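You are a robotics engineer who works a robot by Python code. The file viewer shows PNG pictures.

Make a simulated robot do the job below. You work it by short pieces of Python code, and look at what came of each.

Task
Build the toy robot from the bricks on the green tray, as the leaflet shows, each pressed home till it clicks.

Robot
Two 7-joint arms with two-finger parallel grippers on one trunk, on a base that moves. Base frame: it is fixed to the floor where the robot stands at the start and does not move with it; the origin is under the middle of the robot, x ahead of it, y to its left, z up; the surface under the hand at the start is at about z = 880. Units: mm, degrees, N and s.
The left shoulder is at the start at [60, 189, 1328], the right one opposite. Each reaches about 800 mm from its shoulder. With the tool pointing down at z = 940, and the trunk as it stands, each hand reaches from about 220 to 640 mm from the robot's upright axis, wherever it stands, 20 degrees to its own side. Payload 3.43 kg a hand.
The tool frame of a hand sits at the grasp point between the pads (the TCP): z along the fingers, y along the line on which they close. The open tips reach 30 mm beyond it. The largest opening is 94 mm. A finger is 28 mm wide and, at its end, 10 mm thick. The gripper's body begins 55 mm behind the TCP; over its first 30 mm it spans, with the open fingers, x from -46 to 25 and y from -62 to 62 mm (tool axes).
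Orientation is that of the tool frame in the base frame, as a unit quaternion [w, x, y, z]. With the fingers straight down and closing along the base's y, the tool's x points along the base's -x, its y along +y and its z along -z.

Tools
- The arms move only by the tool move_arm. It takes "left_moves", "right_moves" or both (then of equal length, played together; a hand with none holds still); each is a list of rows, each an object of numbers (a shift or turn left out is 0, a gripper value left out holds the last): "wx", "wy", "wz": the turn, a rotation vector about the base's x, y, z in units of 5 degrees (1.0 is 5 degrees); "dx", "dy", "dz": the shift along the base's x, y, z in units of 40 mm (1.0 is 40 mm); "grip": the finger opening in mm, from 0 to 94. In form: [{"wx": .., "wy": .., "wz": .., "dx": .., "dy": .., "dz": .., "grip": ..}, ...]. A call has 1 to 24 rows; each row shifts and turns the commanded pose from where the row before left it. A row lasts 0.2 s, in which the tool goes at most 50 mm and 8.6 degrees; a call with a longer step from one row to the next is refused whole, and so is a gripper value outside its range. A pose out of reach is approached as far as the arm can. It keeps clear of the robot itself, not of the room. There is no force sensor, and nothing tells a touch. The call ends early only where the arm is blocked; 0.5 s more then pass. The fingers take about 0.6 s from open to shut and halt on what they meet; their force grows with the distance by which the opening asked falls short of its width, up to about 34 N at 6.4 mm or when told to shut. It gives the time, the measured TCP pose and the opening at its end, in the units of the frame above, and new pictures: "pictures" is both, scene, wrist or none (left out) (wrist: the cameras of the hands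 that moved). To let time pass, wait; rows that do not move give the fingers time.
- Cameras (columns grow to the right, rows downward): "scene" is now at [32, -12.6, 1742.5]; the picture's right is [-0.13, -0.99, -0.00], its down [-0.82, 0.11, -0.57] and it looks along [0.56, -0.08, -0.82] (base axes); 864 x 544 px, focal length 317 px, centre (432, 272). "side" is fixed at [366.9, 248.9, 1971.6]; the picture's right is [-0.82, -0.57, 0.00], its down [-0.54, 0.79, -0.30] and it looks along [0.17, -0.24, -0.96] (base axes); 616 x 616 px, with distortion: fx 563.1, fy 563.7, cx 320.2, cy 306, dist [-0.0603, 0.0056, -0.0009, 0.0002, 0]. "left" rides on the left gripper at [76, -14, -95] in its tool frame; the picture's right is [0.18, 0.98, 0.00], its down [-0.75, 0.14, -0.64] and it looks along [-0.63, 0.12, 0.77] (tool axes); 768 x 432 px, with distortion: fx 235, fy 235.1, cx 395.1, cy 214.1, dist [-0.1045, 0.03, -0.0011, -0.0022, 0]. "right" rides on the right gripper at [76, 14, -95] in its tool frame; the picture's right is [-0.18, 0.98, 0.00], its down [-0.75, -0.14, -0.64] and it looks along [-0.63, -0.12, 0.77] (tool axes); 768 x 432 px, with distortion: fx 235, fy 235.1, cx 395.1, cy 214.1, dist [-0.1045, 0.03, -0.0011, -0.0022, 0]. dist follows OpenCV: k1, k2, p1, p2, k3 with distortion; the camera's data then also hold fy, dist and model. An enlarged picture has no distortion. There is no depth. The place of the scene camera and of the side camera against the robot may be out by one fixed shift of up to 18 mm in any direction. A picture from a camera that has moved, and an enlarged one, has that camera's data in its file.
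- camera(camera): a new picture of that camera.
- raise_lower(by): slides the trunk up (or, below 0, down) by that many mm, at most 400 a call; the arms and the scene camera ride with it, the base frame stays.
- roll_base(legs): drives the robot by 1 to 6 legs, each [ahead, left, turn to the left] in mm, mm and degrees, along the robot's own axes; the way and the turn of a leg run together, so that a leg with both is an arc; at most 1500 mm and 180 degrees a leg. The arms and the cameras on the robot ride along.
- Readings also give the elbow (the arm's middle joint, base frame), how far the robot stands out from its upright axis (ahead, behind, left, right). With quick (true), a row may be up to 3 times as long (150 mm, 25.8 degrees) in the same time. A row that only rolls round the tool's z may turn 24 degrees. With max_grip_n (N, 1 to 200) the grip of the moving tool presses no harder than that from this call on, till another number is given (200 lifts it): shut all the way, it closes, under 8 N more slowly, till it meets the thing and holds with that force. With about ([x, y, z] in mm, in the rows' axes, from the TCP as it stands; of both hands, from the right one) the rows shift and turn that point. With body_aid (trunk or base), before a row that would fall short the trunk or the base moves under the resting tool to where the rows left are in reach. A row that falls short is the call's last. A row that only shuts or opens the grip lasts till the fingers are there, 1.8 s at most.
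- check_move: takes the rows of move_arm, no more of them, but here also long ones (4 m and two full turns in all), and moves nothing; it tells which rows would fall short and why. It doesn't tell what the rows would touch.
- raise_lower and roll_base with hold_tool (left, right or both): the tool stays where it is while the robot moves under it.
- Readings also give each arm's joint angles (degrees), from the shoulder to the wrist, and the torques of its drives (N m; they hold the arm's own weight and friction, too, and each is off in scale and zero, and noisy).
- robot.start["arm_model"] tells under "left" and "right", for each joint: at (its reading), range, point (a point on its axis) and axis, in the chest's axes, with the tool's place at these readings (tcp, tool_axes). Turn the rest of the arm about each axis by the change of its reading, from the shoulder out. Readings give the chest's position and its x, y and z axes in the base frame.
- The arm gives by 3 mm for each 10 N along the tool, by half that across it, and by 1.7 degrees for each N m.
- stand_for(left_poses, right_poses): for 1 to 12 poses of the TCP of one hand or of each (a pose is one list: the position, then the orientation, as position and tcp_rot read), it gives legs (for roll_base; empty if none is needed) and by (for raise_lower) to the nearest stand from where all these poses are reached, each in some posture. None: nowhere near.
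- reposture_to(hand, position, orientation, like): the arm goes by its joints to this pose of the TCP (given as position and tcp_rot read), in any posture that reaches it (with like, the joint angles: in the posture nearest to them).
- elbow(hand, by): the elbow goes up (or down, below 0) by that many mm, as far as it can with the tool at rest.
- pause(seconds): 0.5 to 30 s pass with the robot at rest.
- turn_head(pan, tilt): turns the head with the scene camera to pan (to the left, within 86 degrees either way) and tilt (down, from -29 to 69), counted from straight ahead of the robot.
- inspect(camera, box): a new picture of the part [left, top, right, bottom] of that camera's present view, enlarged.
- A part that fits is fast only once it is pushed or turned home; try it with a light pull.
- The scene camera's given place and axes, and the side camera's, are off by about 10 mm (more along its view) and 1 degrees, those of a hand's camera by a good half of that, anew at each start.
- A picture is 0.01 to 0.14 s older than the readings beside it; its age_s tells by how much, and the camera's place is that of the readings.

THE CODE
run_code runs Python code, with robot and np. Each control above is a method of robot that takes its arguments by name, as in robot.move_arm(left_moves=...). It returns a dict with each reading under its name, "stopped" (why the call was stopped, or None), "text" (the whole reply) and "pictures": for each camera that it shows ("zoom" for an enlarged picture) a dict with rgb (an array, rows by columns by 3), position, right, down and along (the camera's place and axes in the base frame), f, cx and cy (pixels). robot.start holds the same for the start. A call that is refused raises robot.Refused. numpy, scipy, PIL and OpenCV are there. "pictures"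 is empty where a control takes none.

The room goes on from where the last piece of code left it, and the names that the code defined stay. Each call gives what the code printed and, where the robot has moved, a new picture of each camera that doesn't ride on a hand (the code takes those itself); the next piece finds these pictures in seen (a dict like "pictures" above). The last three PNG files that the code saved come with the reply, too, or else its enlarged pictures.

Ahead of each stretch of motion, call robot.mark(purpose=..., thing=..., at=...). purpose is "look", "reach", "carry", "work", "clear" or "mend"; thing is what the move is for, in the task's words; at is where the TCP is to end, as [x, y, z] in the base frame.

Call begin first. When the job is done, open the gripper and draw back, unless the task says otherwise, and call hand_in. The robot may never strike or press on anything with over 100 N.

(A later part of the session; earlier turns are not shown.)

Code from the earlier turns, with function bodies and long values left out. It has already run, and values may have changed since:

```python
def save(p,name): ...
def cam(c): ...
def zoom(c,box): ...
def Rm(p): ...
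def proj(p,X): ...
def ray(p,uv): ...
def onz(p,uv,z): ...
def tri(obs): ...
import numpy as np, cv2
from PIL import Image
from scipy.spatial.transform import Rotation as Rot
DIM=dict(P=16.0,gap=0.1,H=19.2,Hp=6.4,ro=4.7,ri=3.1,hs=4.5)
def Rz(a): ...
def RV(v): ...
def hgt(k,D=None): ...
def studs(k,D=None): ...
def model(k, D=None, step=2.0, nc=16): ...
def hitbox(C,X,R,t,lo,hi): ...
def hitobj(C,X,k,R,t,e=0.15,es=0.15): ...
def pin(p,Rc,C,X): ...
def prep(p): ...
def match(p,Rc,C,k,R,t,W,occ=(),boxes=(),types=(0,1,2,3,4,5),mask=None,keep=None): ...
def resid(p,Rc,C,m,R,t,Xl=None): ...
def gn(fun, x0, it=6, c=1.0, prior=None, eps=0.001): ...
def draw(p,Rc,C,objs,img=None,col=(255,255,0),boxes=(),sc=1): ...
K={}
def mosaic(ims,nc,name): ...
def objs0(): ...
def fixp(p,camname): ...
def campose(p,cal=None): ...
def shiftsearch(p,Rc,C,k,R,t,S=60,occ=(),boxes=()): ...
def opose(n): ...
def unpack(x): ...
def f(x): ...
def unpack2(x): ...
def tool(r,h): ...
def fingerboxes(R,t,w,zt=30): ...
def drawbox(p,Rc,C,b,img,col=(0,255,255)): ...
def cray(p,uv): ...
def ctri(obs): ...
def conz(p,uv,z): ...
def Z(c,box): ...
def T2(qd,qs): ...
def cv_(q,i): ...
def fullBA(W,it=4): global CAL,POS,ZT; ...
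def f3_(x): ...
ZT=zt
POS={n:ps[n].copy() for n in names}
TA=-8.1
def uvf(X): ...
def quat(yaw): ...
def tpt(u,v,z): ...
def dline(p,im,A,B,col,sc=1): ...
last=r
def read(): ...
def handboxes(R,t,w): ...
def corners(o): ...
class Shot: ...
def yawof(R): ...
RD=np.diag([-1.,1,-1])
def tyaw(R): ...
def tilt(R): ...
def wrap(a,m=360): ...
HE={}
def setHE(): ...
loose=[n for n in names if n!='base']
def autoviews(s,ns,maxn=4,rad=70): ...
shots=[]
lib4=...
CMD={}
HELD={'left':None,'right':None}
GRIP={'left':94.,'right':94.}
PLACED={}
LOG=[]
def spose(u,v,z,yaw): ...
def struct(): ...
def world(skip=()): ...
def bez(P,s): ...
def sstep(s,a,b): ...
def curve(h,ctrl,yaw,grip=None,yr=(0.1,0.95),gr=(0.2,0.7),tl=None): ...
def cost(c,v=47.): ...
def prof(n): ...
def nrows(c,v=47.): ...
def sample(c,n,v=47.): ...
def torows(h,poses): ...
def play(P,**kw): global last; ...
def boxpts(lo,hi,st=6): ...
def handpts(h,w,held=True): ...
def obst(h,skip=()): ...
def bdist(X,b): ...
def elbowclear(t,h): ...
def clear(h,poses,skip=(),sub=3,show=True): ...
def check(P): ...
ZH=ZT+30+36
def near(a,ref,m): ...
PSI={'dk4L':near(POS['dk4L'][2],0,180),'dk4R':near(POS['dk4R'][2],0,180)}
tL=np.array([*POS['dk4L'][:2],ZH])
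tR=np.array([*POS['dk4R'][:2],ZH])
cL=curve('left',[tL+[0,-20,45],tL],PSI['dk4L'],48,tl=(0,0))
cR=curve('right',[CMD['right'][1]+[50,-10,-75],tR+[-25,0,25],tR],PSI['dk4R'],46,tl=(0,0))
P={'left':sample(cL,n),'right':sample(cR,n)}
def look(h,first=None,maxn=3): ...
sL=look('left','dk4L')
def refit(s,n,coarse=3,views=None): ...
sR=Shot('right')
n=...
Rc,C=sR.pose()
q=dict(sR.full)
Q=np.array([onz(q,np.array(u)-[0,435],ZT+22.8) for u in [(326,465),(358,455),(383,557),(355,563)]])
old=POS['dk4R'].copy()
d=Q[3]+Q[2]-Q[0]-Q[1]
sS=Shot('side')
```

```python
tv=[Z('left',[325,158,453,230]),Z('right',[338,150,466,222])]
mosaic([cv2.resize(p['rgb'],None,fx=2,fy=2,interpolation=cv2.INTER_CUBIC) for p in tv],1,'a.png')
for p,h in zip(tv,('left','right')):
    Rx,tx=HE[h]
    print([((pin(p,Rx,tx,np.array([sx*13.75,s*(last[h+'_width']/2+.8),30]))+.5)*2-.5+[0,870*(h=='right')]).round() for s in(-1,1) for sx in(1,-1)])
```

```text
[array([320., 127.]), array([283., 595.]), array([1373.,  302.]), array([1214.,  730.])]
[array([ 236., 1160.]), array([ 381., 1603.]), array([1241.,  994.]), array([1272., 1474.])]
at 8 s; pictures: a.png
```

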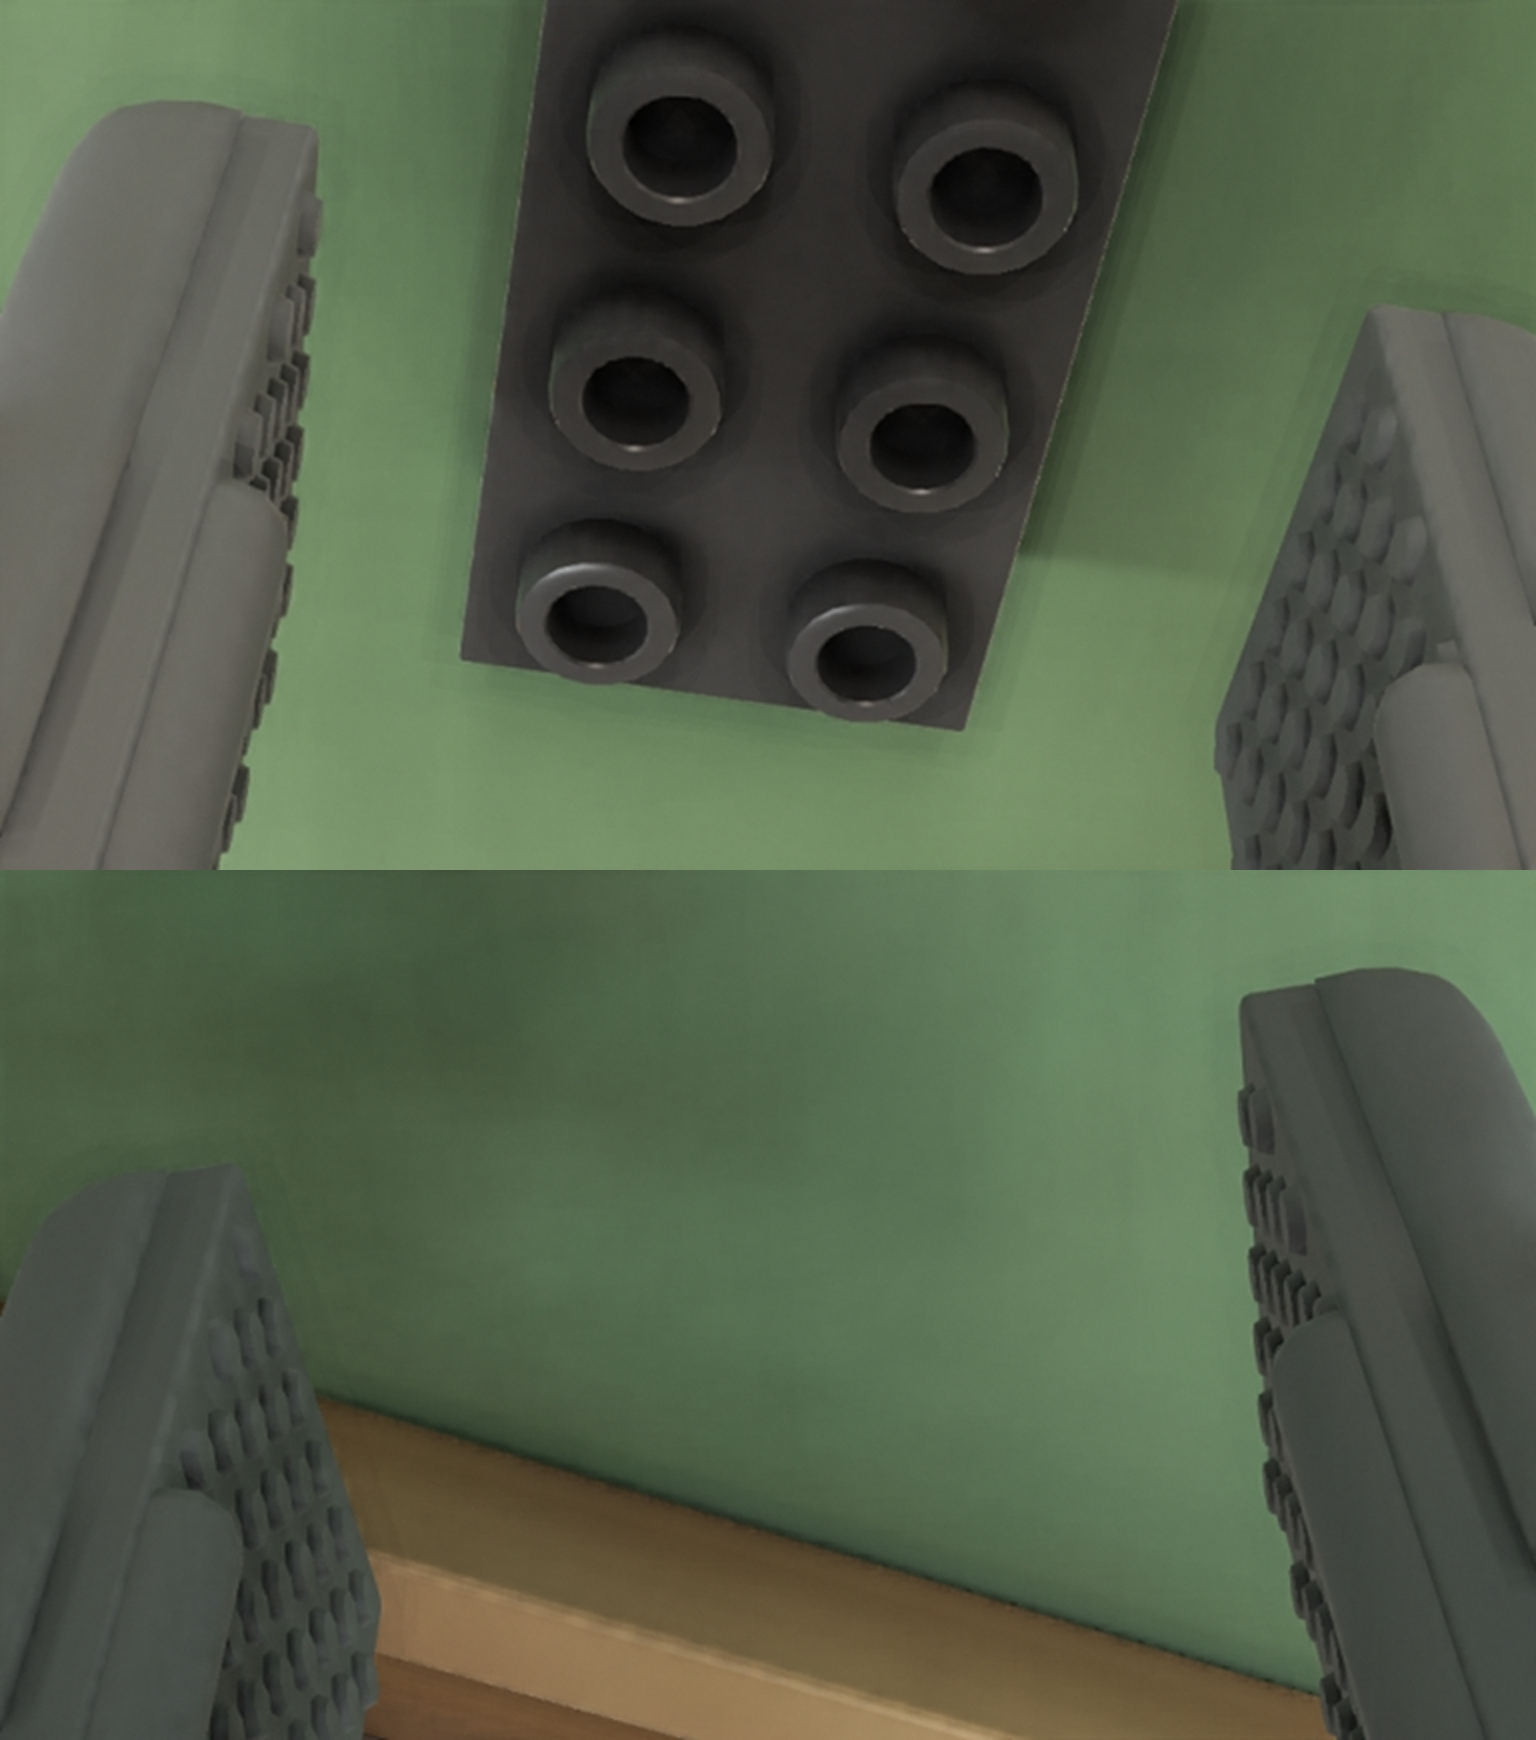

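```python
lib5=r'''
def fl(t): return [round(float(v),1) for v in t]
def line(h,t,yaw=None,fr=(0.4,0.8,1.0),lat=None,g=None,tl=(0,0)):
    R0,t0=CMD[h]; y0=tyaw(R0); yaw=y0 if yaw is None else near(yaw,y0,360); tl0=tilt(R0); tl=tl0 if tl is None else np.array(tl,float); out=[]
    for i,f in enumerate(fr):
        l=f if lat is None else lat[i]
        p=t0+(np.array(t)-t0)*[l,l,f]; out.append((RV([*(tl0+(tl-tl0)*l),0])@Rz(y0+(yaw-y0)*l)@RD,p,GRIP[h] if g is None else g))
    return out
def grasp_pose(n,psi,tip,off=0):
    m=90 if K[n][0]==2 else 180; y=near(POS[n][2],psi,m)
    return np.array([*POS[n][:2],ZT+30+tip])+Rz(y)@np.array([-off,0,0]),y
def pick(h,n,s,tip,off=0,thing=None):
    CMD[h]=s.tool(); t,y=grasp_pose(n,tyaw(CMD[h][0]),tip,off)
    P=line(h,t,y,fr=(0.35,0.75,1.0),lat=(0.8,1,1)); c,_=clear(h,P)
    assert c>1.0
    robot.mark(purpose="reach",thing=thing or NAME[n],at=fl(t))
    play({h:P+[P[-1],(P[-1][0],P[-1][1],0.)]})
    loose.remove(n); k,R,tb=opose(n); Rt,tt=CMD[h]; HELD[h]=(n,Rt.T@R,Rt.T@(tb-tt))
def heldobj(h,Rt,tt):
    n,Rr,tr=HELD[h]; return K[n],Rt@Rr,tt+Rt@tr
def heldfit(s,sig=(2,1,1.0,.4,.7,1.0),coarse=2.5,occ=()):
    h=s.c; Rt,tt=s.tool(); o=heldobj(h,Rt,tt)
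    o,x=s.fitobj(o,sig=sig,axes=Rt,coarse=coarse,occ=occ); HELD[h]=(HELD[h][0],Rt.T@o[1],Rt.T@(o[2]-tt))
    print(' held',HELD[h][0],'in tool',HELD[h][2],'change',x,s.qo,'sd',s.sdo)
    return o
NAME=dict(dk4L='dark 2x4 brick (left foot)',dk4R='dark 2x4 brick (right foot)',gyL='grey 2x2 brick (left leg)',gyR='grey 2x2 brick (right leg)',dk6='dark 2x6 brick (hips)',yel='yellow 2x2 brick',teL='teal 2x2 brick',teR1='teal 2x2 brick',teR2='teal 2x2 brick',te10='teal 2x10 brick (arms)',redL1='red 2x2 brick',redL2='red 2x2 brick',redR='red 2x2 brick',gy4='grey 2x4 brick',tpM='teal 2x6 plate',tpR='teal 2x6 plate',tpL='teal 2x6 plate',wh='white 2x4 brick',or1='orange 2x2 brick',or2='orange 2x2 brick')
'''
open('lib5.py','w').write(lib5); exec(lib5)
print(refit(sL,'dk4L'),POS['dk4L'])
pick('left','dk4L',sL,6.5)
def lookheld(h,maxn=3):
    s=Shot(h); s.add(corners(heldobj(h,*s.tool())))
    ns=autoviews(s,loose+['base'],maxn,100)
    if ns: s.fit([opose(n) for n in ns],occ=[heldobj(h,*s.tool())]+struct()[1:],coarse=4)
    R_,t_=s.tool(); Rc,tc=CMD[h]
    print(h,ns,getattr(s,'q',None),'true-cmd',t_-tc,round(wrap(tyaw(R_)-tyaw(Rc)),2),'tilt',tilt(R_))
    o=heldfit(s); print(' brick at',o[2],yawof(o[1]),'tilt',tilt(o[1]@RD))
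    return s,o
s,o=lookheld('left')
mosaic([s.full['rgb'],s.img([o],0)],2,'a.png')
```

```text
[589.69 441.92 173.82] [589.69 441.94 173.85]
left 3 rows; clearance [('dk4L', (8.0, 2)), ('rimL', (34.7, 2)), ('wh', (36.7, 2)), ('wallL', (68.6, 2)), ('rimN', (81.4, 2))] elbow 92
left rows 5 cmd [589.69 441.94 923.29] read [588.9 441.7 925.5] w 30.4 elb [429. 439.] 1374.6 t 9.5
left ['wh'] (442, 0.23) true-cmd [ 0.03 -0.25  0.2 ] -0.03 tilt [-0.25  0.24]
 held dk4L in tool [-0.76 -0.13 36.66] change [-0.75 -0.14  0.16 -0.08 -0.08  0.03] (400, 0.27) sd [0.19 0.08 0.22 0.29 0.21 0.14]
 brick at [590.31 441.33 886.83] 173.7856520844841 tilt [-0.18  0.14]
at 10 s; pictures: scene, side, a.png
```

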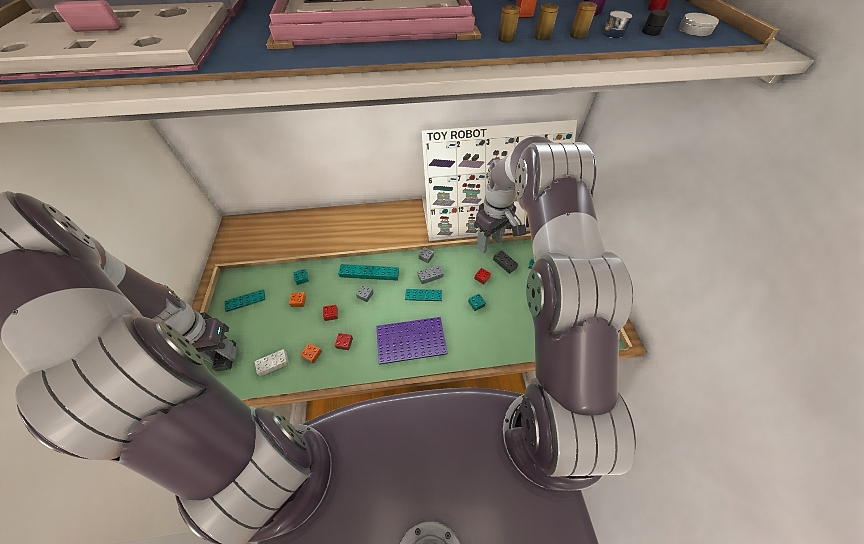

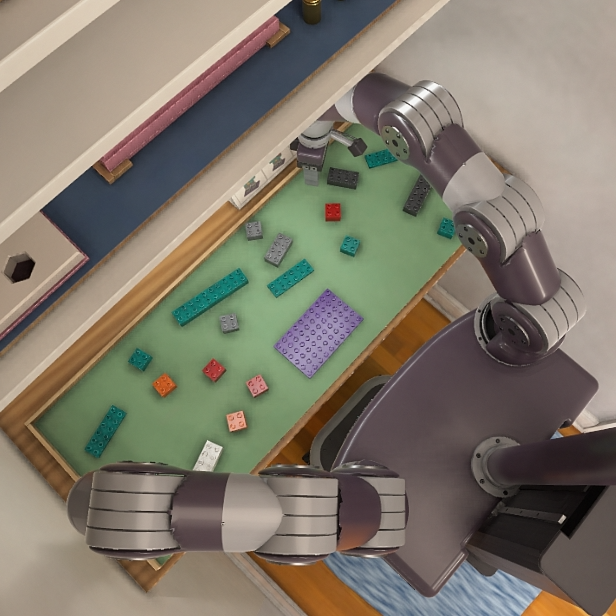

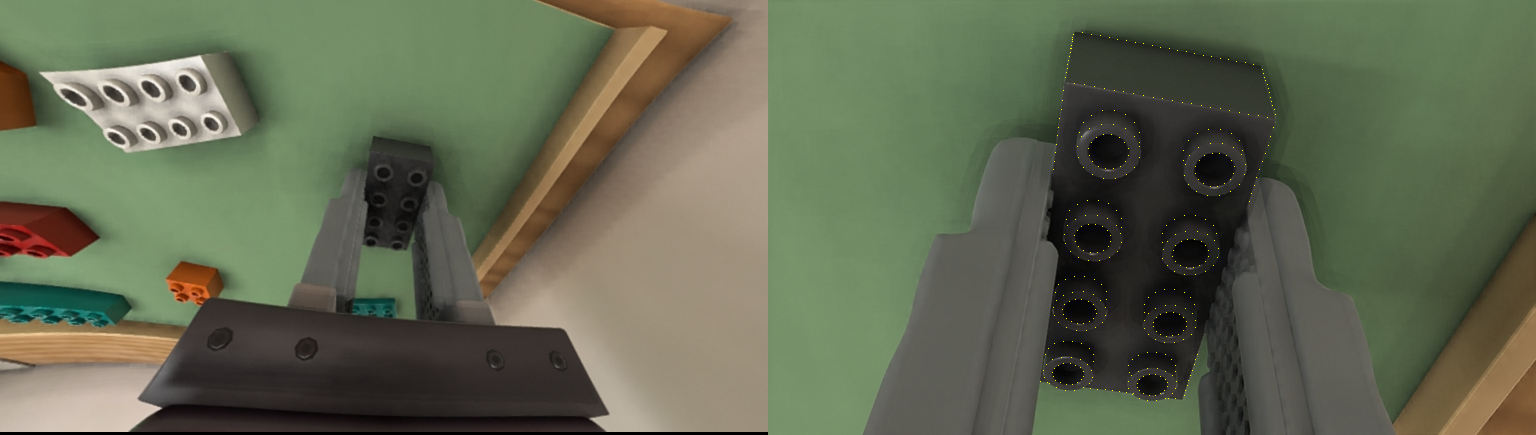

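```python
lib6=r'''
def toolfor(h,tg,psi,dz=0,level=True):
    # tool pose that puts the held brick at structure place tg=(u,v,z,yaw)
    n,Rr,tr=HELD[h]; Rb,tb=spose(*tg); m=90 if K[n][0]==2 else 180; best=None
    for a in range(0,360,m):
        Rt=Rb@Rz(a)@Rr.T; d=abs(wrap(tyaw(Rt)-psi))
        if best is None or d<best[0]: best=(d,Rt)
    Rt=best[1]
    if level: Rt=Rz(tyaw(Rt))@RD
    return Rt,tb+[0,0,dz]-Rt@tr
def plan_carry(h,tg,psi,up=70,dn=55,mid=None,dz=11.5,yr=(0.15,0.85)):
    Rt,t=toolfor(h,tg,psi,dz); t0=CMD[h][1]; y=tyaw(CMD[h][0]); y1=psi+wrap(tyaw(Rt)-psi); psi0=near(y,PSI[HELD[h][0]],360)
    c=curve(h,[t0+[0,0,up]]+([] if mid is None else list(mid))+[t+[0,0,dn],t],y+(y1-psi0),tl=(0,0),yr=yr); P=sample(c,nrows(c))
    clear(h,P); return P
def carry(h,P):
    robot.mark(purpose="carry",thing=NAME[HELD[h][0]],at=fl(P[-1][1]))
    play({h:P})
def lookplace(h,tg,fit=True,coarse=3):
    s=Shot(h); ho=heldobj(h,*s.tool()); S=struct()
    Rb,tb=spose(*tg); k=ho[0]
    s.add(np.concatenate([corners(ho),corners((k,Rb,tb))]),mg=10)
    s.add(np.concatenate([corners(o) for o in S]),mg=4)
    ns=autoviews(s,loose,4,100)
    s.fit(S+[opose(n) for n in ns],occ=[ho],coarse=coarse,wt=[1]*len(S)+[0.3]*len(ns))
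    R_,t_=s.tool(); Rc,tc=CMD[h]
    print(h,ns,s.q,'true-cmd',t_-tc,round(wrap(tyaw(R_)-tyaw(Rc)),2),'tilt',tilt(R_),'true-read',t_-s.tt0)
    o=heldfit(s,sig=(1,.5,.5,.4,.7,.7),coarse=1.5) if fit else heldobj(h,R_,t_)
    report(o,tg); s.o=o
    return s
def report(o,tg):
    Rb,tb=spose(*tg); Rs=spose(0,0,0,0)[0]; m=90 if o[0][0]==2 else 180
    e=Rs.T@(o[2]-tb); up=Rs.T@o[1][:,2]
    print(' brick - place (u,v,z)',e,'yaw',round(wrap(yawof(o[1])-yawof(Rb),m),2),'lean(u,v) deg',np.degrees(up[:2])); return e
def show(s,name='a.png',i=(0,1)):
    ob=world()+([s.o] if getattr(s,'o',None) is not None else [])
    mosaic([s.img(ob,j) for j in i if j<len(s.views)],2,name)
'''
open('lib6.py','w').write(lib6); exec(lib6)
Z0=DIM['Hp']
TG={'dk4L':(0,32,Z0,0),'dk4R':(0,-32,Z0,0)}
P=plan_carry('left',TG['dk4L'],-6.5,up=75,dn=65); check({'left':P})
print([fl(p[1]) for p in P])
```

```text
left 12 rows; clearance [('base', (7.0, 11)), ('wh', (18.5, 2)), ('redL2', (33.5, 8)), ('or2', (35.8, 4)), ('rimL', (45.2, 0))] elbow 85
check: every row is in reach
[[588.9, 437.3, 936.9], [584.2, 411.3, 956.0], [576.9, 370.3, 969.6], [569.3, 327.8, 977.6], [561.7, 284.8, 982.4], [554.0, 241.7, 984.6], [546.3, 198.4, 984.6], [538.6, 155.3, 981.9], [531.0, 112.5, 975.9], [524.1, 74.1, 964.4], [520.6, 54.5, 949.6], [520.1, 51.9, 940.7]]
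at 10 s; pictures: scene, side
```

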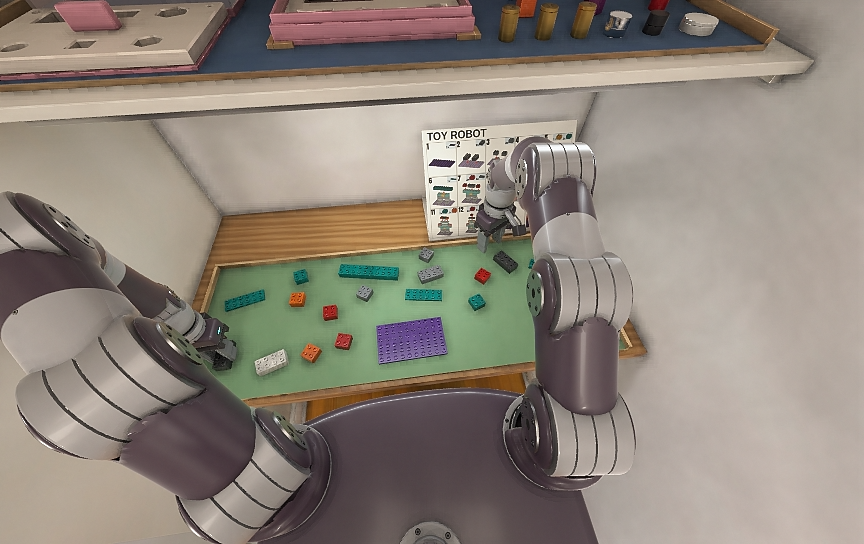

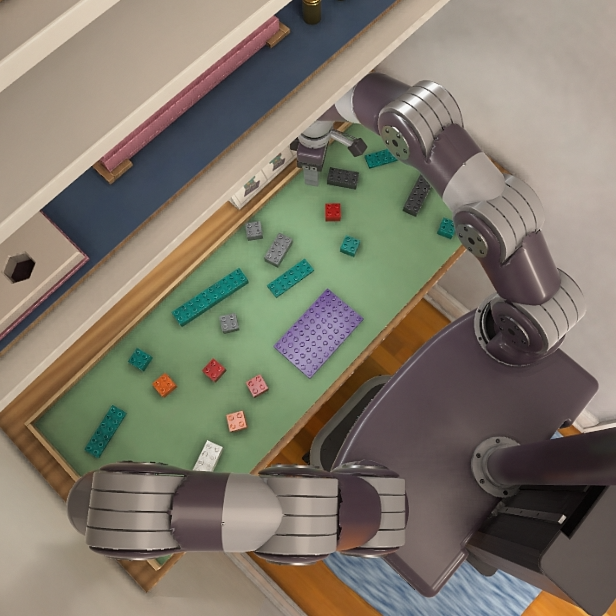

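```python
carry('left',P)
s=lookplace('left',TG['dk4L']); show(s)
```

```text
left rows 12 cmd [520.15  51.91 940.67] read [518.8  51.6 942.2] w 30.4 elb [420. 174.] 1403.5 t 13.1
left ['tpM', 'or2', 'redL2', 'redL1'] (3748, 0.3) true-cmd [-1.38 -0.21  0.33] 0.27 tilt [-0.14  0.36] true-read [-0.03  0.1  -1.21]
 held dk4L in tool [-0.86 -0.14 36.63] change [-0.1  -0.02 -0.03 -0.01  0.04 -0.09] (803, 0.27) sd [0.15 0.07 0.18 0.26 0.18 0.12]
 brick - place (u,v,z) [-1.47 -0.49 11.85] yaw 0.36 lean(u,v) deg [0.29 0.09]
at 13 s; pictures: scene, side, a.png
```

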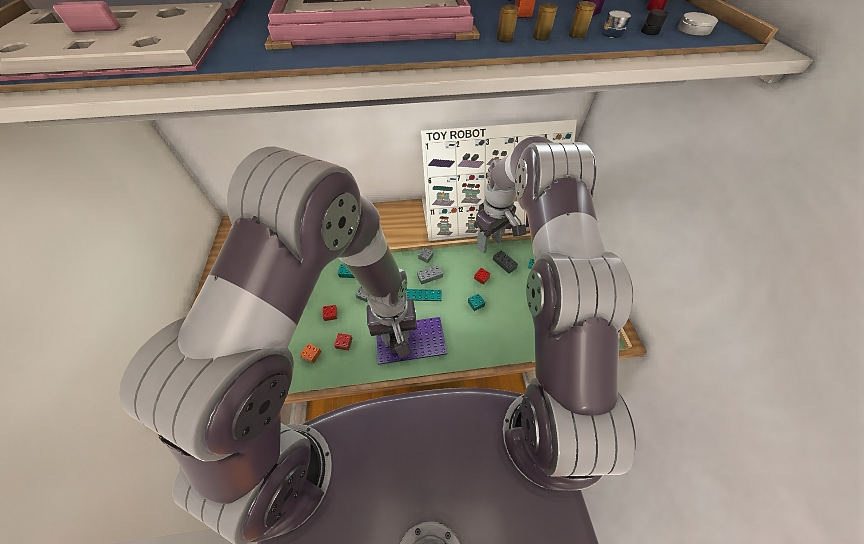

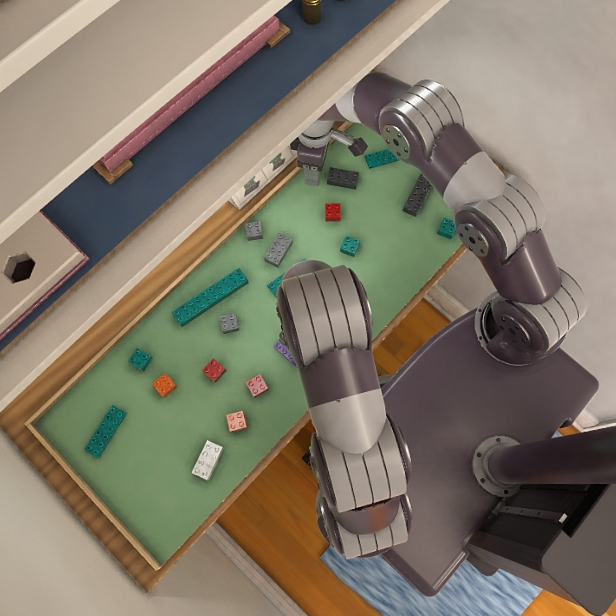

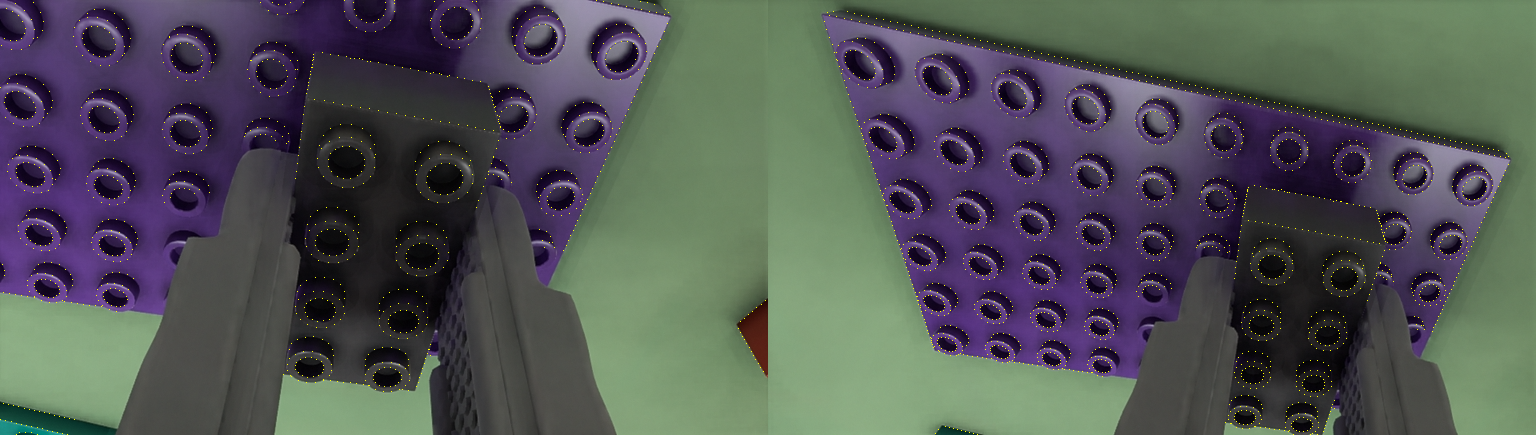

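```python
def lower(h,s,tg,dz,fr=(0.3,0.65,0.9,1.0),lat=(0.9,1,1,1),go=True):
    CMD[h]=s.tool(); Rt,t=toolfor(h,tg,tyaw(CMD[h][0]),dz)
    P=line(h,t,tyaw(Rt),fr=fr,lat=lat)
    if go:
        robot.mark(purpose="work",thing=NAME[HELD[h][0]],at=fl(t)); play({h:P})
    return P
lower('left',s,TG['dk4L'],-2.0)
s=lookplace('left',TG['dk4L']); show(s); print(last['left_joint torques'])
```

```text
left rows 4 cmd [520.06  51.94 927.14] read [519.4  52.1 933.8] w 30.4 elb [429. 168.] 1396.2 t 14.3
left ['tpM', 'or2', 'redL2', 'redL1'] (3495, 0.58) true-cmd [ 0.1  -0.34  5.25] -0.1 tilt [ 0.29 -0.1 ] true-read [ 0.75 -0.5  -1.42]
 held dk4L in tool [-0.9  -0.11 36.66] change [-0.09  0.03  0.03  0.02  0.3   0.03] (808, 0.26) sd [0.15 0.07 0.18 0.26 0.18 0.12]
 brick - place (u,v,z) [ 0.22 -0.11  3.22] yaw -0.13 lean(u,v) deg [ 0.18 -0.36]
[-0.91, -5.61, -4.57, -2.13, 0.04, -0.77, 0.2]
at 14 s; pictures: scene, side, a.png
```

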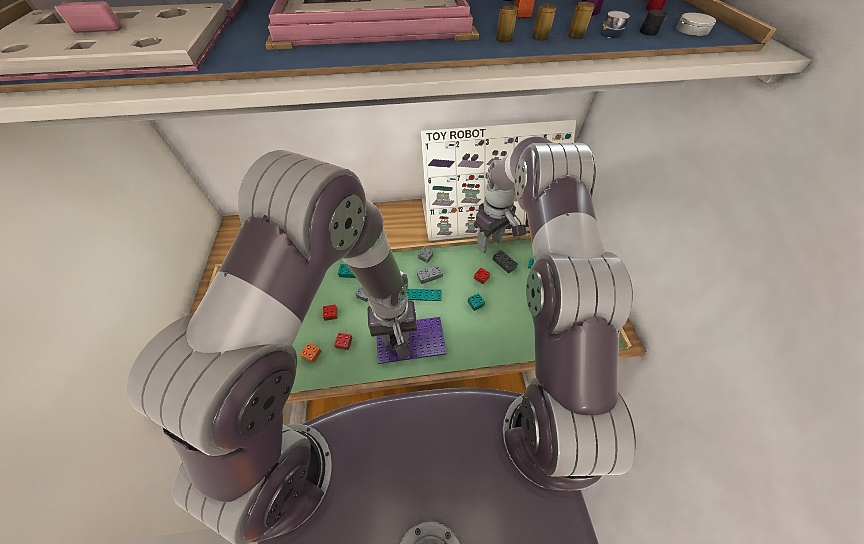

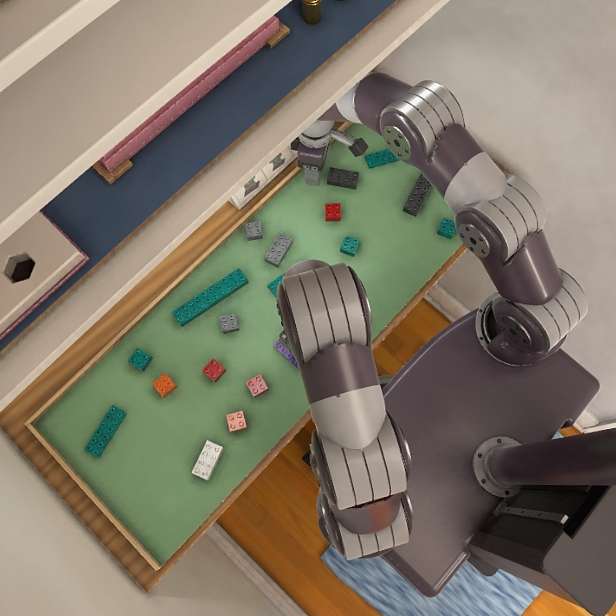

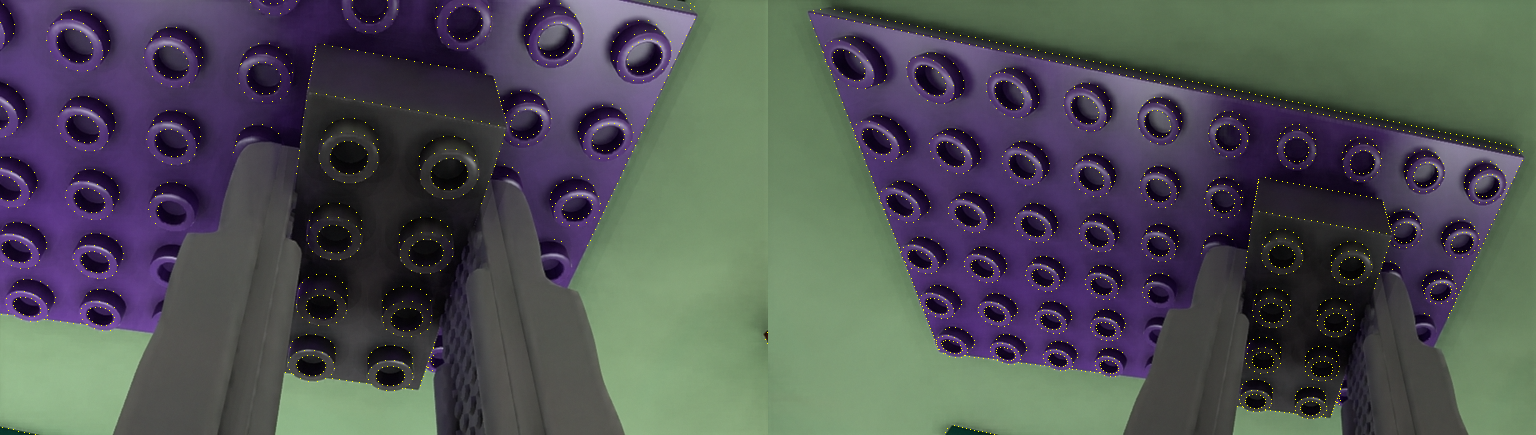

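```python
def refit_base(s,ns,free=False):
    s.fit([opose(n) for n in ns],occ=struct()+([s.o] if getattr(s,'o',None) is not None else []),coarse=0)
    o,x=s.fitobj(opose('base'),occ=struct()[1:]+([s.o] if getattr(s,'o',None) is not None else []),coarse=0,sig=(3,3,2,1,1,2) if free else (3,3,.01,.01,.01,2))
    print('cam',s.q,'base moved',x,s.qo); return o
refit_base(s,['tpM','or2','redL2','redL1'],True)
print(s.tool()[1]-CMD['left'][1],tilt(s.tool()[0]))
sS=Shot('side'); sS.add(corners(opose('base')))
sC=Shot('scene'); sC.add(corners(opose('base'))); 
for n in('teR2','redL2','or2'): sC.add(corners(opose(n)))
sC.fit([opose(n) for n in('teR2','redL2','or2','redL1','redR')],coarse=6,sig=(.3,.3,.3,3,3,3)); print(sC.e,sC.q)
o,x=sC.fitobj(opose('base'),coarse=3,sig=(3,3,.01,.01,.01,2)); print(x,sC.qo)
Image.fromarray(sC.img(world(),0,sc=2)).save('a.png')
```

```text
cam (1140, 0.34) base moved [-0.13  0.23 -0.04 -0.01  0.01 -0.49] (2485, 0.27)
[-0.1  -0.01  5.21] [ 0.25 -0.16]
[ 0.01 -0.01 -0.    0.86  0.81 -0.3 ] (2646, 0.19)
[-0.03  0.18 -0.    0.    0.   -0.48] (1530, 0.31)
at 14 s; pictures: a.png
```

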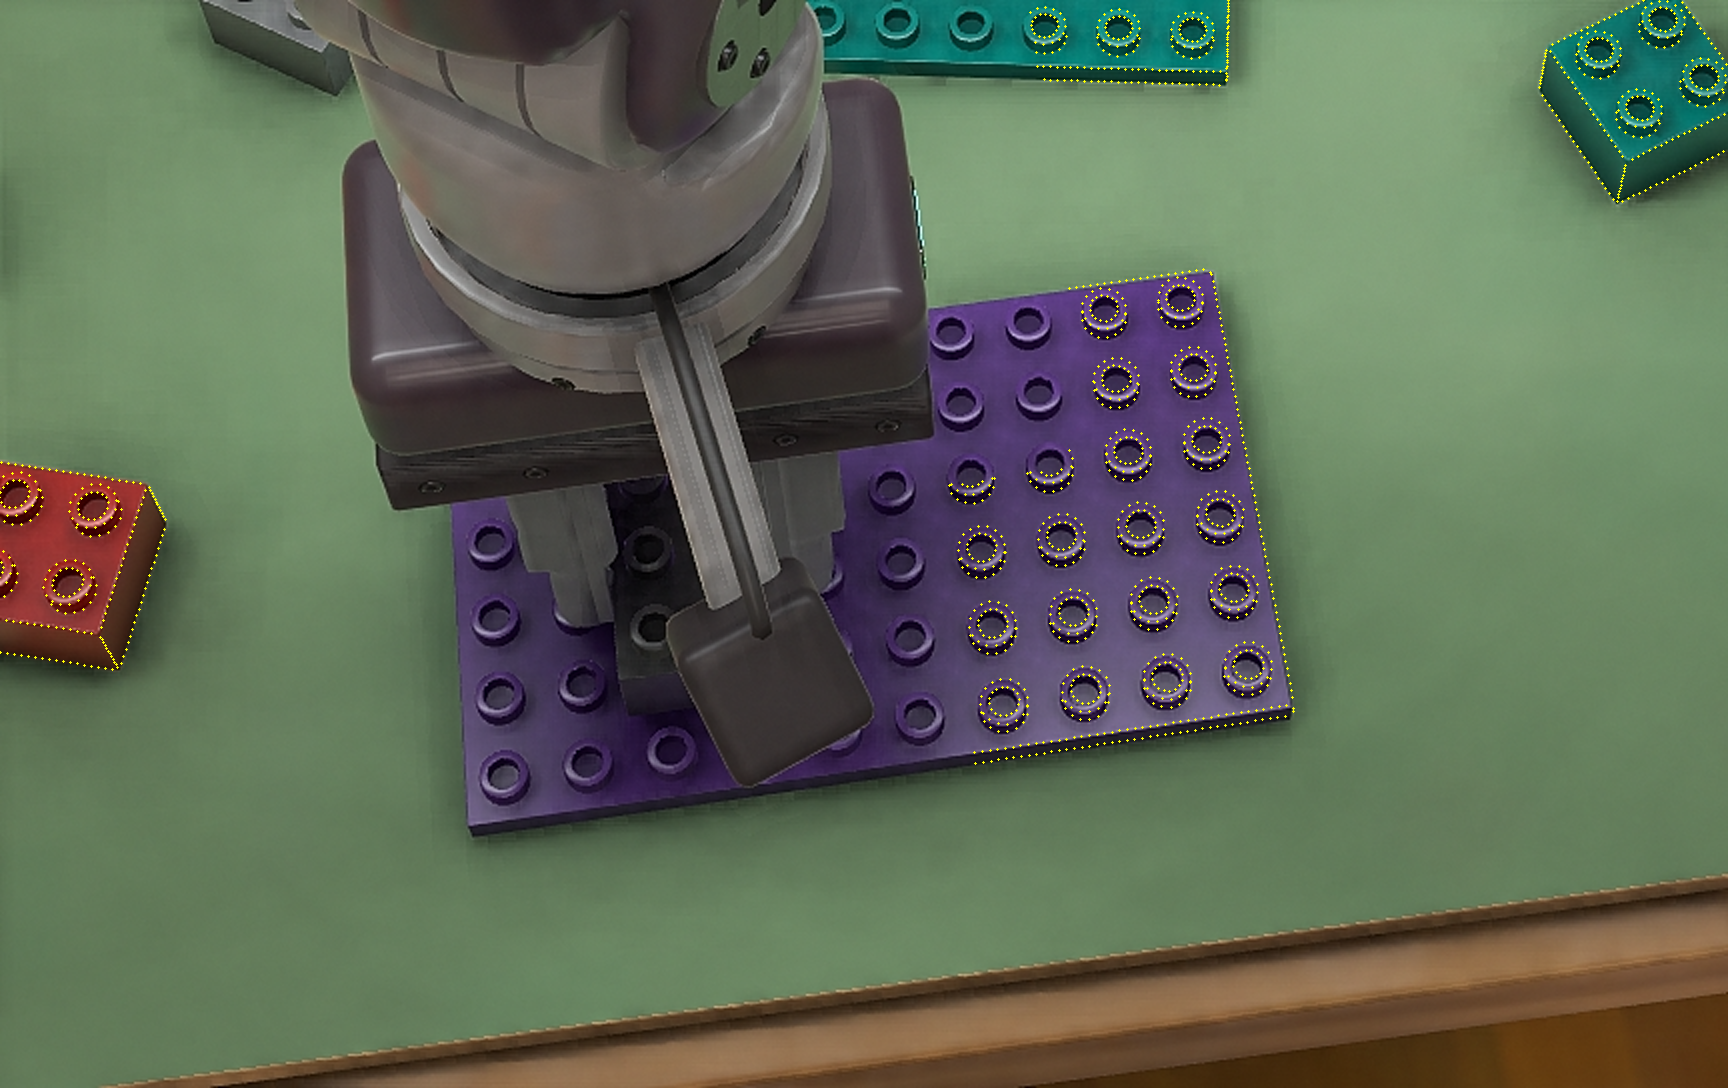

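```python
lib7=r'''
def jointfit(s,ns,occ=(),Ws=(0.9,0.5,0.35),sigd=(2,2,1.2),lift=False):
    # camera pose + pose of the loose structure (optionally lifted/tilted)
    b0=POS['base'].copy(); c0=np.array([b0[0],b0[1],ZT]); S0_=struct(); Lo=[opose(n) for n in ns]; Ax=spose(0,0,0,0)[0]
    def SP(d):
        dR=Rz(d[2])@RV(Ax@[d[4],d[5],0]); return [(k,dR@R,c0+dR@(t-c0)+[d[0],d[1],d[3]]) for k,R,t in S0_]
    x=np.r_[s.e,np.zeros(6)]; sg=np.r_[.25,.25,.25,1.5,1.5,1.5,sigd,(2,2,2) if lift else (1e-3,)*3]
    for Wm in Ws:
        s.e[:]=x[:6]; Rc,C=s.pose(); bx=s.boxes(); S=SP(x[6:]); allo=S+Lo+list(occ); M=[]
        for p in s.views:
            for i,o in enumerate(S+Lo):
                d=(o[2]-C)@Rc[2]
                if d<30: continue
                m=match(p,Rc,C,*o,max(2,Wm*p['f']/d),occ=[q for q in allo if q is not o and np.linalg.norm(q[2]-o[2])<200],boxes=bx)
                if m and len(m['w'])>8: M.append((p,i,m))
        def fe(x):
            Rc,C=s.pose(x[:6]); O=SP(x[6:])+Lo
            return np.concatenate([resid(p,Rc,C,m,O[i][1],O[i][2]) for p,i,m in M]),np.concatenate([m['w']*0.05 for p,i,m in M])
        x,A=gn(fe,x,it=5,c=0.9,prior=(np.zeros(12),sg))
    s.e[:]=x[:6]; r=fe(x)[0]; s.q=(len(r),round(float(np.median(np.abs(r))),2)); s.M=M; s.S=SP(x[6:]); s.d=x[6:]
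    if not lift: POS['base']=b0+x[6:9]
    return x[6:]
def lookplace(h,tg,fit=True,coarse=3,lift=False):
    s=Shot(h); ho=heldobj(h,*s.tool()); S=struct()
    Rb,tb=spose(*tg); k=ho[0]
    s.add(np.concatenate([corners(ho),corners((k,Rb,tb))]),mg=10)
    s.add(np.concatenate([corners(o) for o in S]),mg=4)
    ns=autoviews(s,loose,5,100)
    s.fit(S+[opose(n) for n in ns],occ=[ho],coarse=coarse,Ws=(0.9,))
    d=jointfit(s,ns,[heldobj(h,*s.tool())],lift=lift,sigd=(2,2,1.2) if ns else (.3,.3,.2))
    R_,t_=s.tool(); Rc,tc=CMD[h]
    print(h,ns,s.q,'model moved',d,'\n true-cmd',t_-tc,round(wrap(tyaw(R_)-tyaw(Rc)),2),'tilt',tilt(R_),'true-read',t_-s.tt0)
    o=heldfit(s,sig=(1,.5,.5,.4,.7,.7),coarse=1.5) if fit else heldobj(h,R_,t_)
    s.err=report(o,tg); s.o=o
    return s
def dzmove(h,dz,fr=(0.5,1.0),purpose="work"):
    t=CMD[h][1]+[0,0,dz]; robot.mark(purpose=purpose,thing=NAME[HELD[h][0]],at=fl(t)); play({h:line(h,t,fr=fr,tl=None)}); print(last[h+'_joint torques'])
'''
open('lib7.py','w').write(lib7); exec(lib7)
POS['base']+=[-0.08,0.2,-0.485]
dzmove('left',-5.0)
s=lookplace('left',TG['dk4L']); show(s)
```

```text
left rows 2 cmd [520.06  51.94 922.14] read [520.7  52.2 931.7] w 30.4 elb [431. 172.] 1396.4 t 14.8
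[0.14, -4.33, -3.48, -2.25, 0.01, -1.48, 0.09]
left ['redR', 'teR2', 'tpM', 'or2', 'redL2', 'redL1'] (4025, 0.32) model moved [ 0.02 -0.01  0.01  0.   -0.    0.  ] 
 true-cmd [-0.04  0.16  7.7 ] -0.38 tilt [-0.02 -0.18] true-read [-0.69 -0.11 -1.86]
 held dk4L in tool [-0.83 -0.11 36.55] change [ 0.05  0.01 -0.11  0.05  0.08 -0.  ] (813, 0.27) sd [0.16 0.07 0.19 0.26 0.19 0.12]
 brick - place (u,v,z) [-0.16 -0.    0.78] yaw 0.07 lean(u,v) deg [ 0.15 -0.02]
at 15 s; pictures: scene, side, a.png
```

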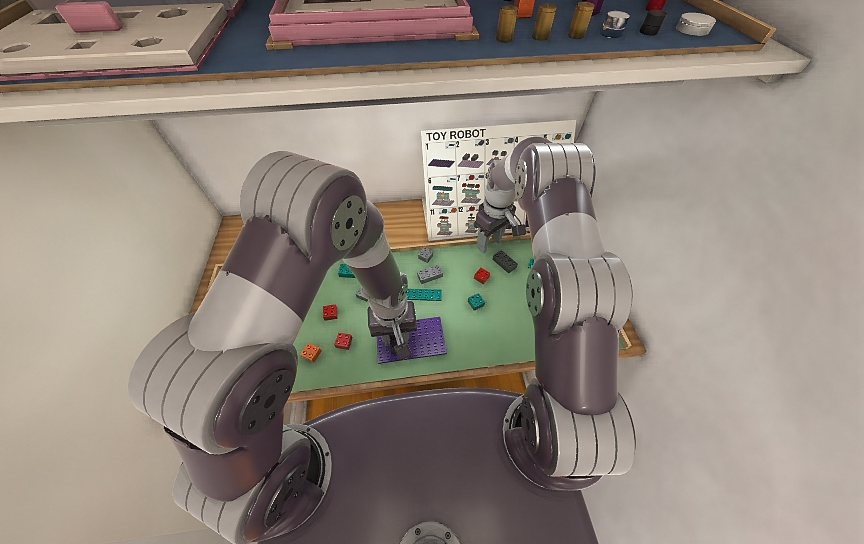

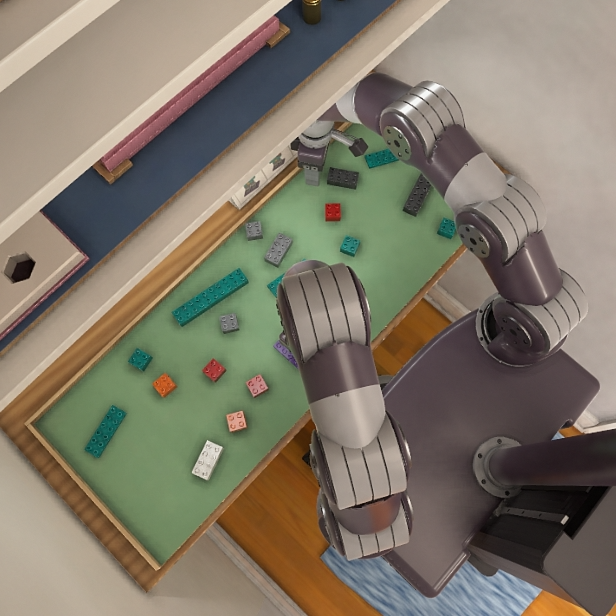

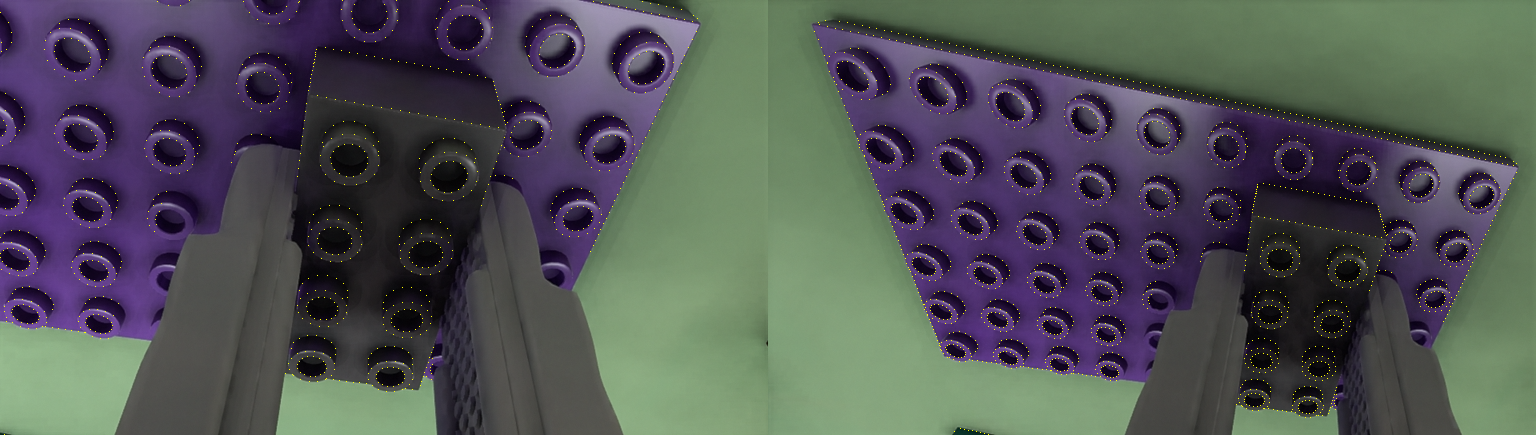

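```python
dzmove('left',-3.0,fr=(1.0,))
s=lookplace('left',TG['dk4L'])
```

```text
left rows 1 cmd [520.06  51.94 919.14] read [520.7  52.2 931.7] w 30.4 elb [431. 172.] 1396.4 t 15.2
[-1.06, -1.77, -1.16, -0.9, 0.02, -0.87, 0.15]
left ['redR', 'teR2', 'tpM', 'or2', 'redL2', 'redL1'] (4037, 0.32) model moved [ 0.01 -0.    0.    0.   -0.    0.  ] 
 true-cmd [-0.03  0.16 10.69] -0.38 tilt [-0.02 -0.19] true-read [-0.68 -0.1  -1.87]
 held dk4L in tool [-0.86 -0.13 36.56] change [-0.02 -0.02  0.02  0.03 -0.03  0.01] (812, 0.28) sd [0.16 0.07 0.19 0.26 0.19 0.12]
 brick - place (u,v,z) [-0.12 -0.01  0.76] yaw 0.05 lean(u,v) deg [0.11 0.02]
at 15 s; pictures: scene, side, 132_zoom.png, 133_zoom.png, 134_zoom.png
```

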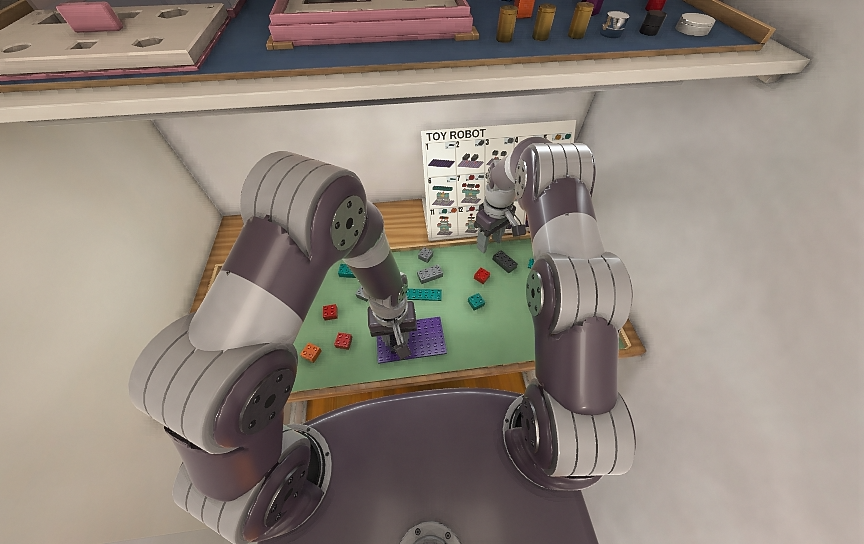

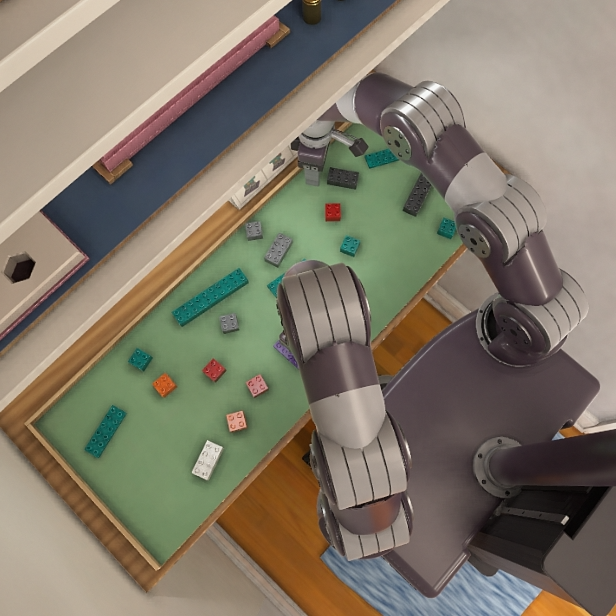

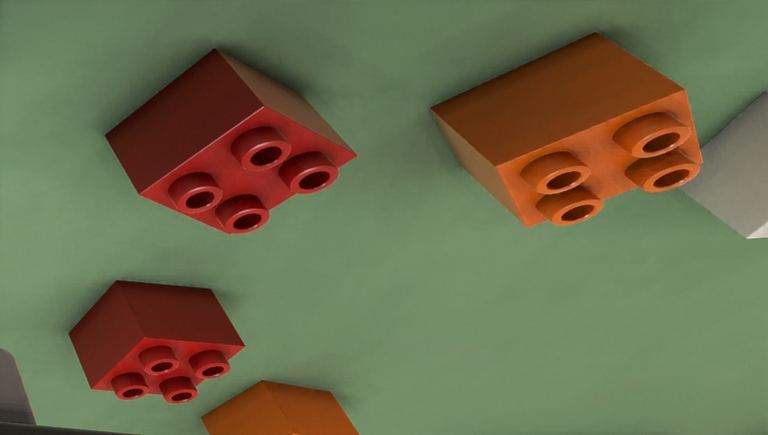

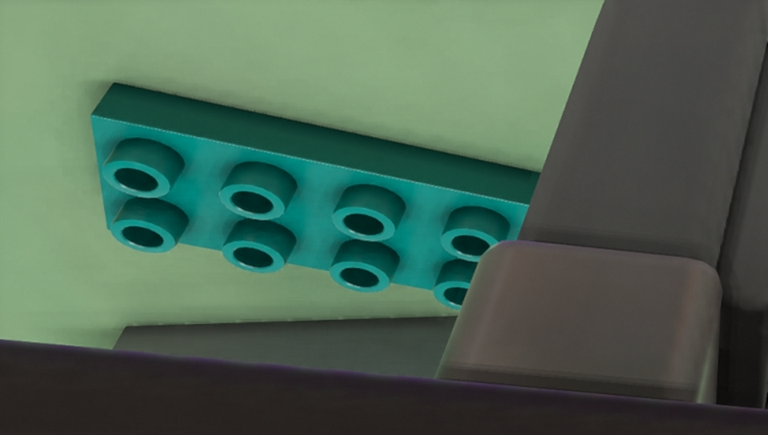

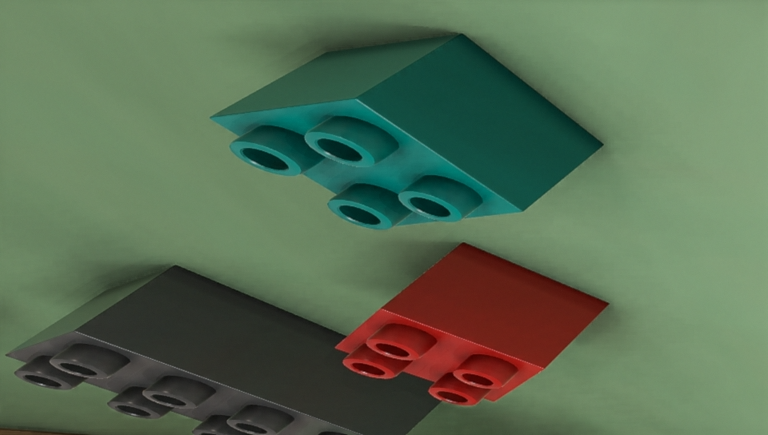

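```python
dzmove('left',10.69+2.2,fr=(0.6,1.0))
s=lookplace('left',TG['dk4L'],lift=True); show(s)
def rel(s,tg):
    k,Rb,tb=s.S[0]; R0,t0=opose('base')[1:]; Rp,tp=spose(*tg); dR=Rb@R0.T; e=spose(0,0,0,0)[0].T@(s.o[2]-(tb+dR@(tp-t0))); print(' brick against the lifted model',e); return e
rel(s,TG['dk4L'])
# visible height of the held brick
p,m=s.Mo[0]; r=resid(p,*s.pose(),m,s.o[1],s.o[2]); print([(t,np.median(r[m['ty']==t]).round(2),(m['ty']==t).sum()) for t in range(6) if (m['ty']==t).any()], p['f'])
```

```text
left rows 2 cmd [520.06  51.94 932.03] read [519.9  52.4 932.8] w 30.4 elb [430. 171.] 1396.5 t 16.1
[-0.87, -11.8, -7.41, -1.6, -0.09, -0.08, 0.07]
left ['redR', 'teR2', 'tpM', 'or2', 'redL2', 'redL1'] (3415, 0.57) model moved [ 0.08 -0.03 -0.38 -0.29 -0.34 -0.2 ] 
 true-cmd [ 0.31  0.69 -0.77] -0.17 tilt [ 0.03 -0.19] true-read [ 0.47  0.23 -1.54]
 held dk4L in tool [-0.86 -0.13 36.57] change [ 0.    0.    0.01  0.01  0.02 -0.  ] (812, 0.3) sd [0.16 0.07 0.19 0.26 0.18 0.12]
 brick - place (u,v,z) [0.15 0.59 2.18] yaw 0.26 lean(u,v) deg [ 0.13 -0.02]
 brick against the lifted model [-0.12  0.58  2.65]
[(0, np.float64(0.22), np.int64(45)), (1, np.float64(-0.29), np.int64(18)), (2, np.float64(0.0), np.int64(18)), (3, np.float64(-0.19), np.int64(126)), (4, np.float64(0.03), np.int64(128)), (5, np.float64(-0.33), np.int64(71))] 706.5
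at 16 s; pictures: scene, side, a.png
```

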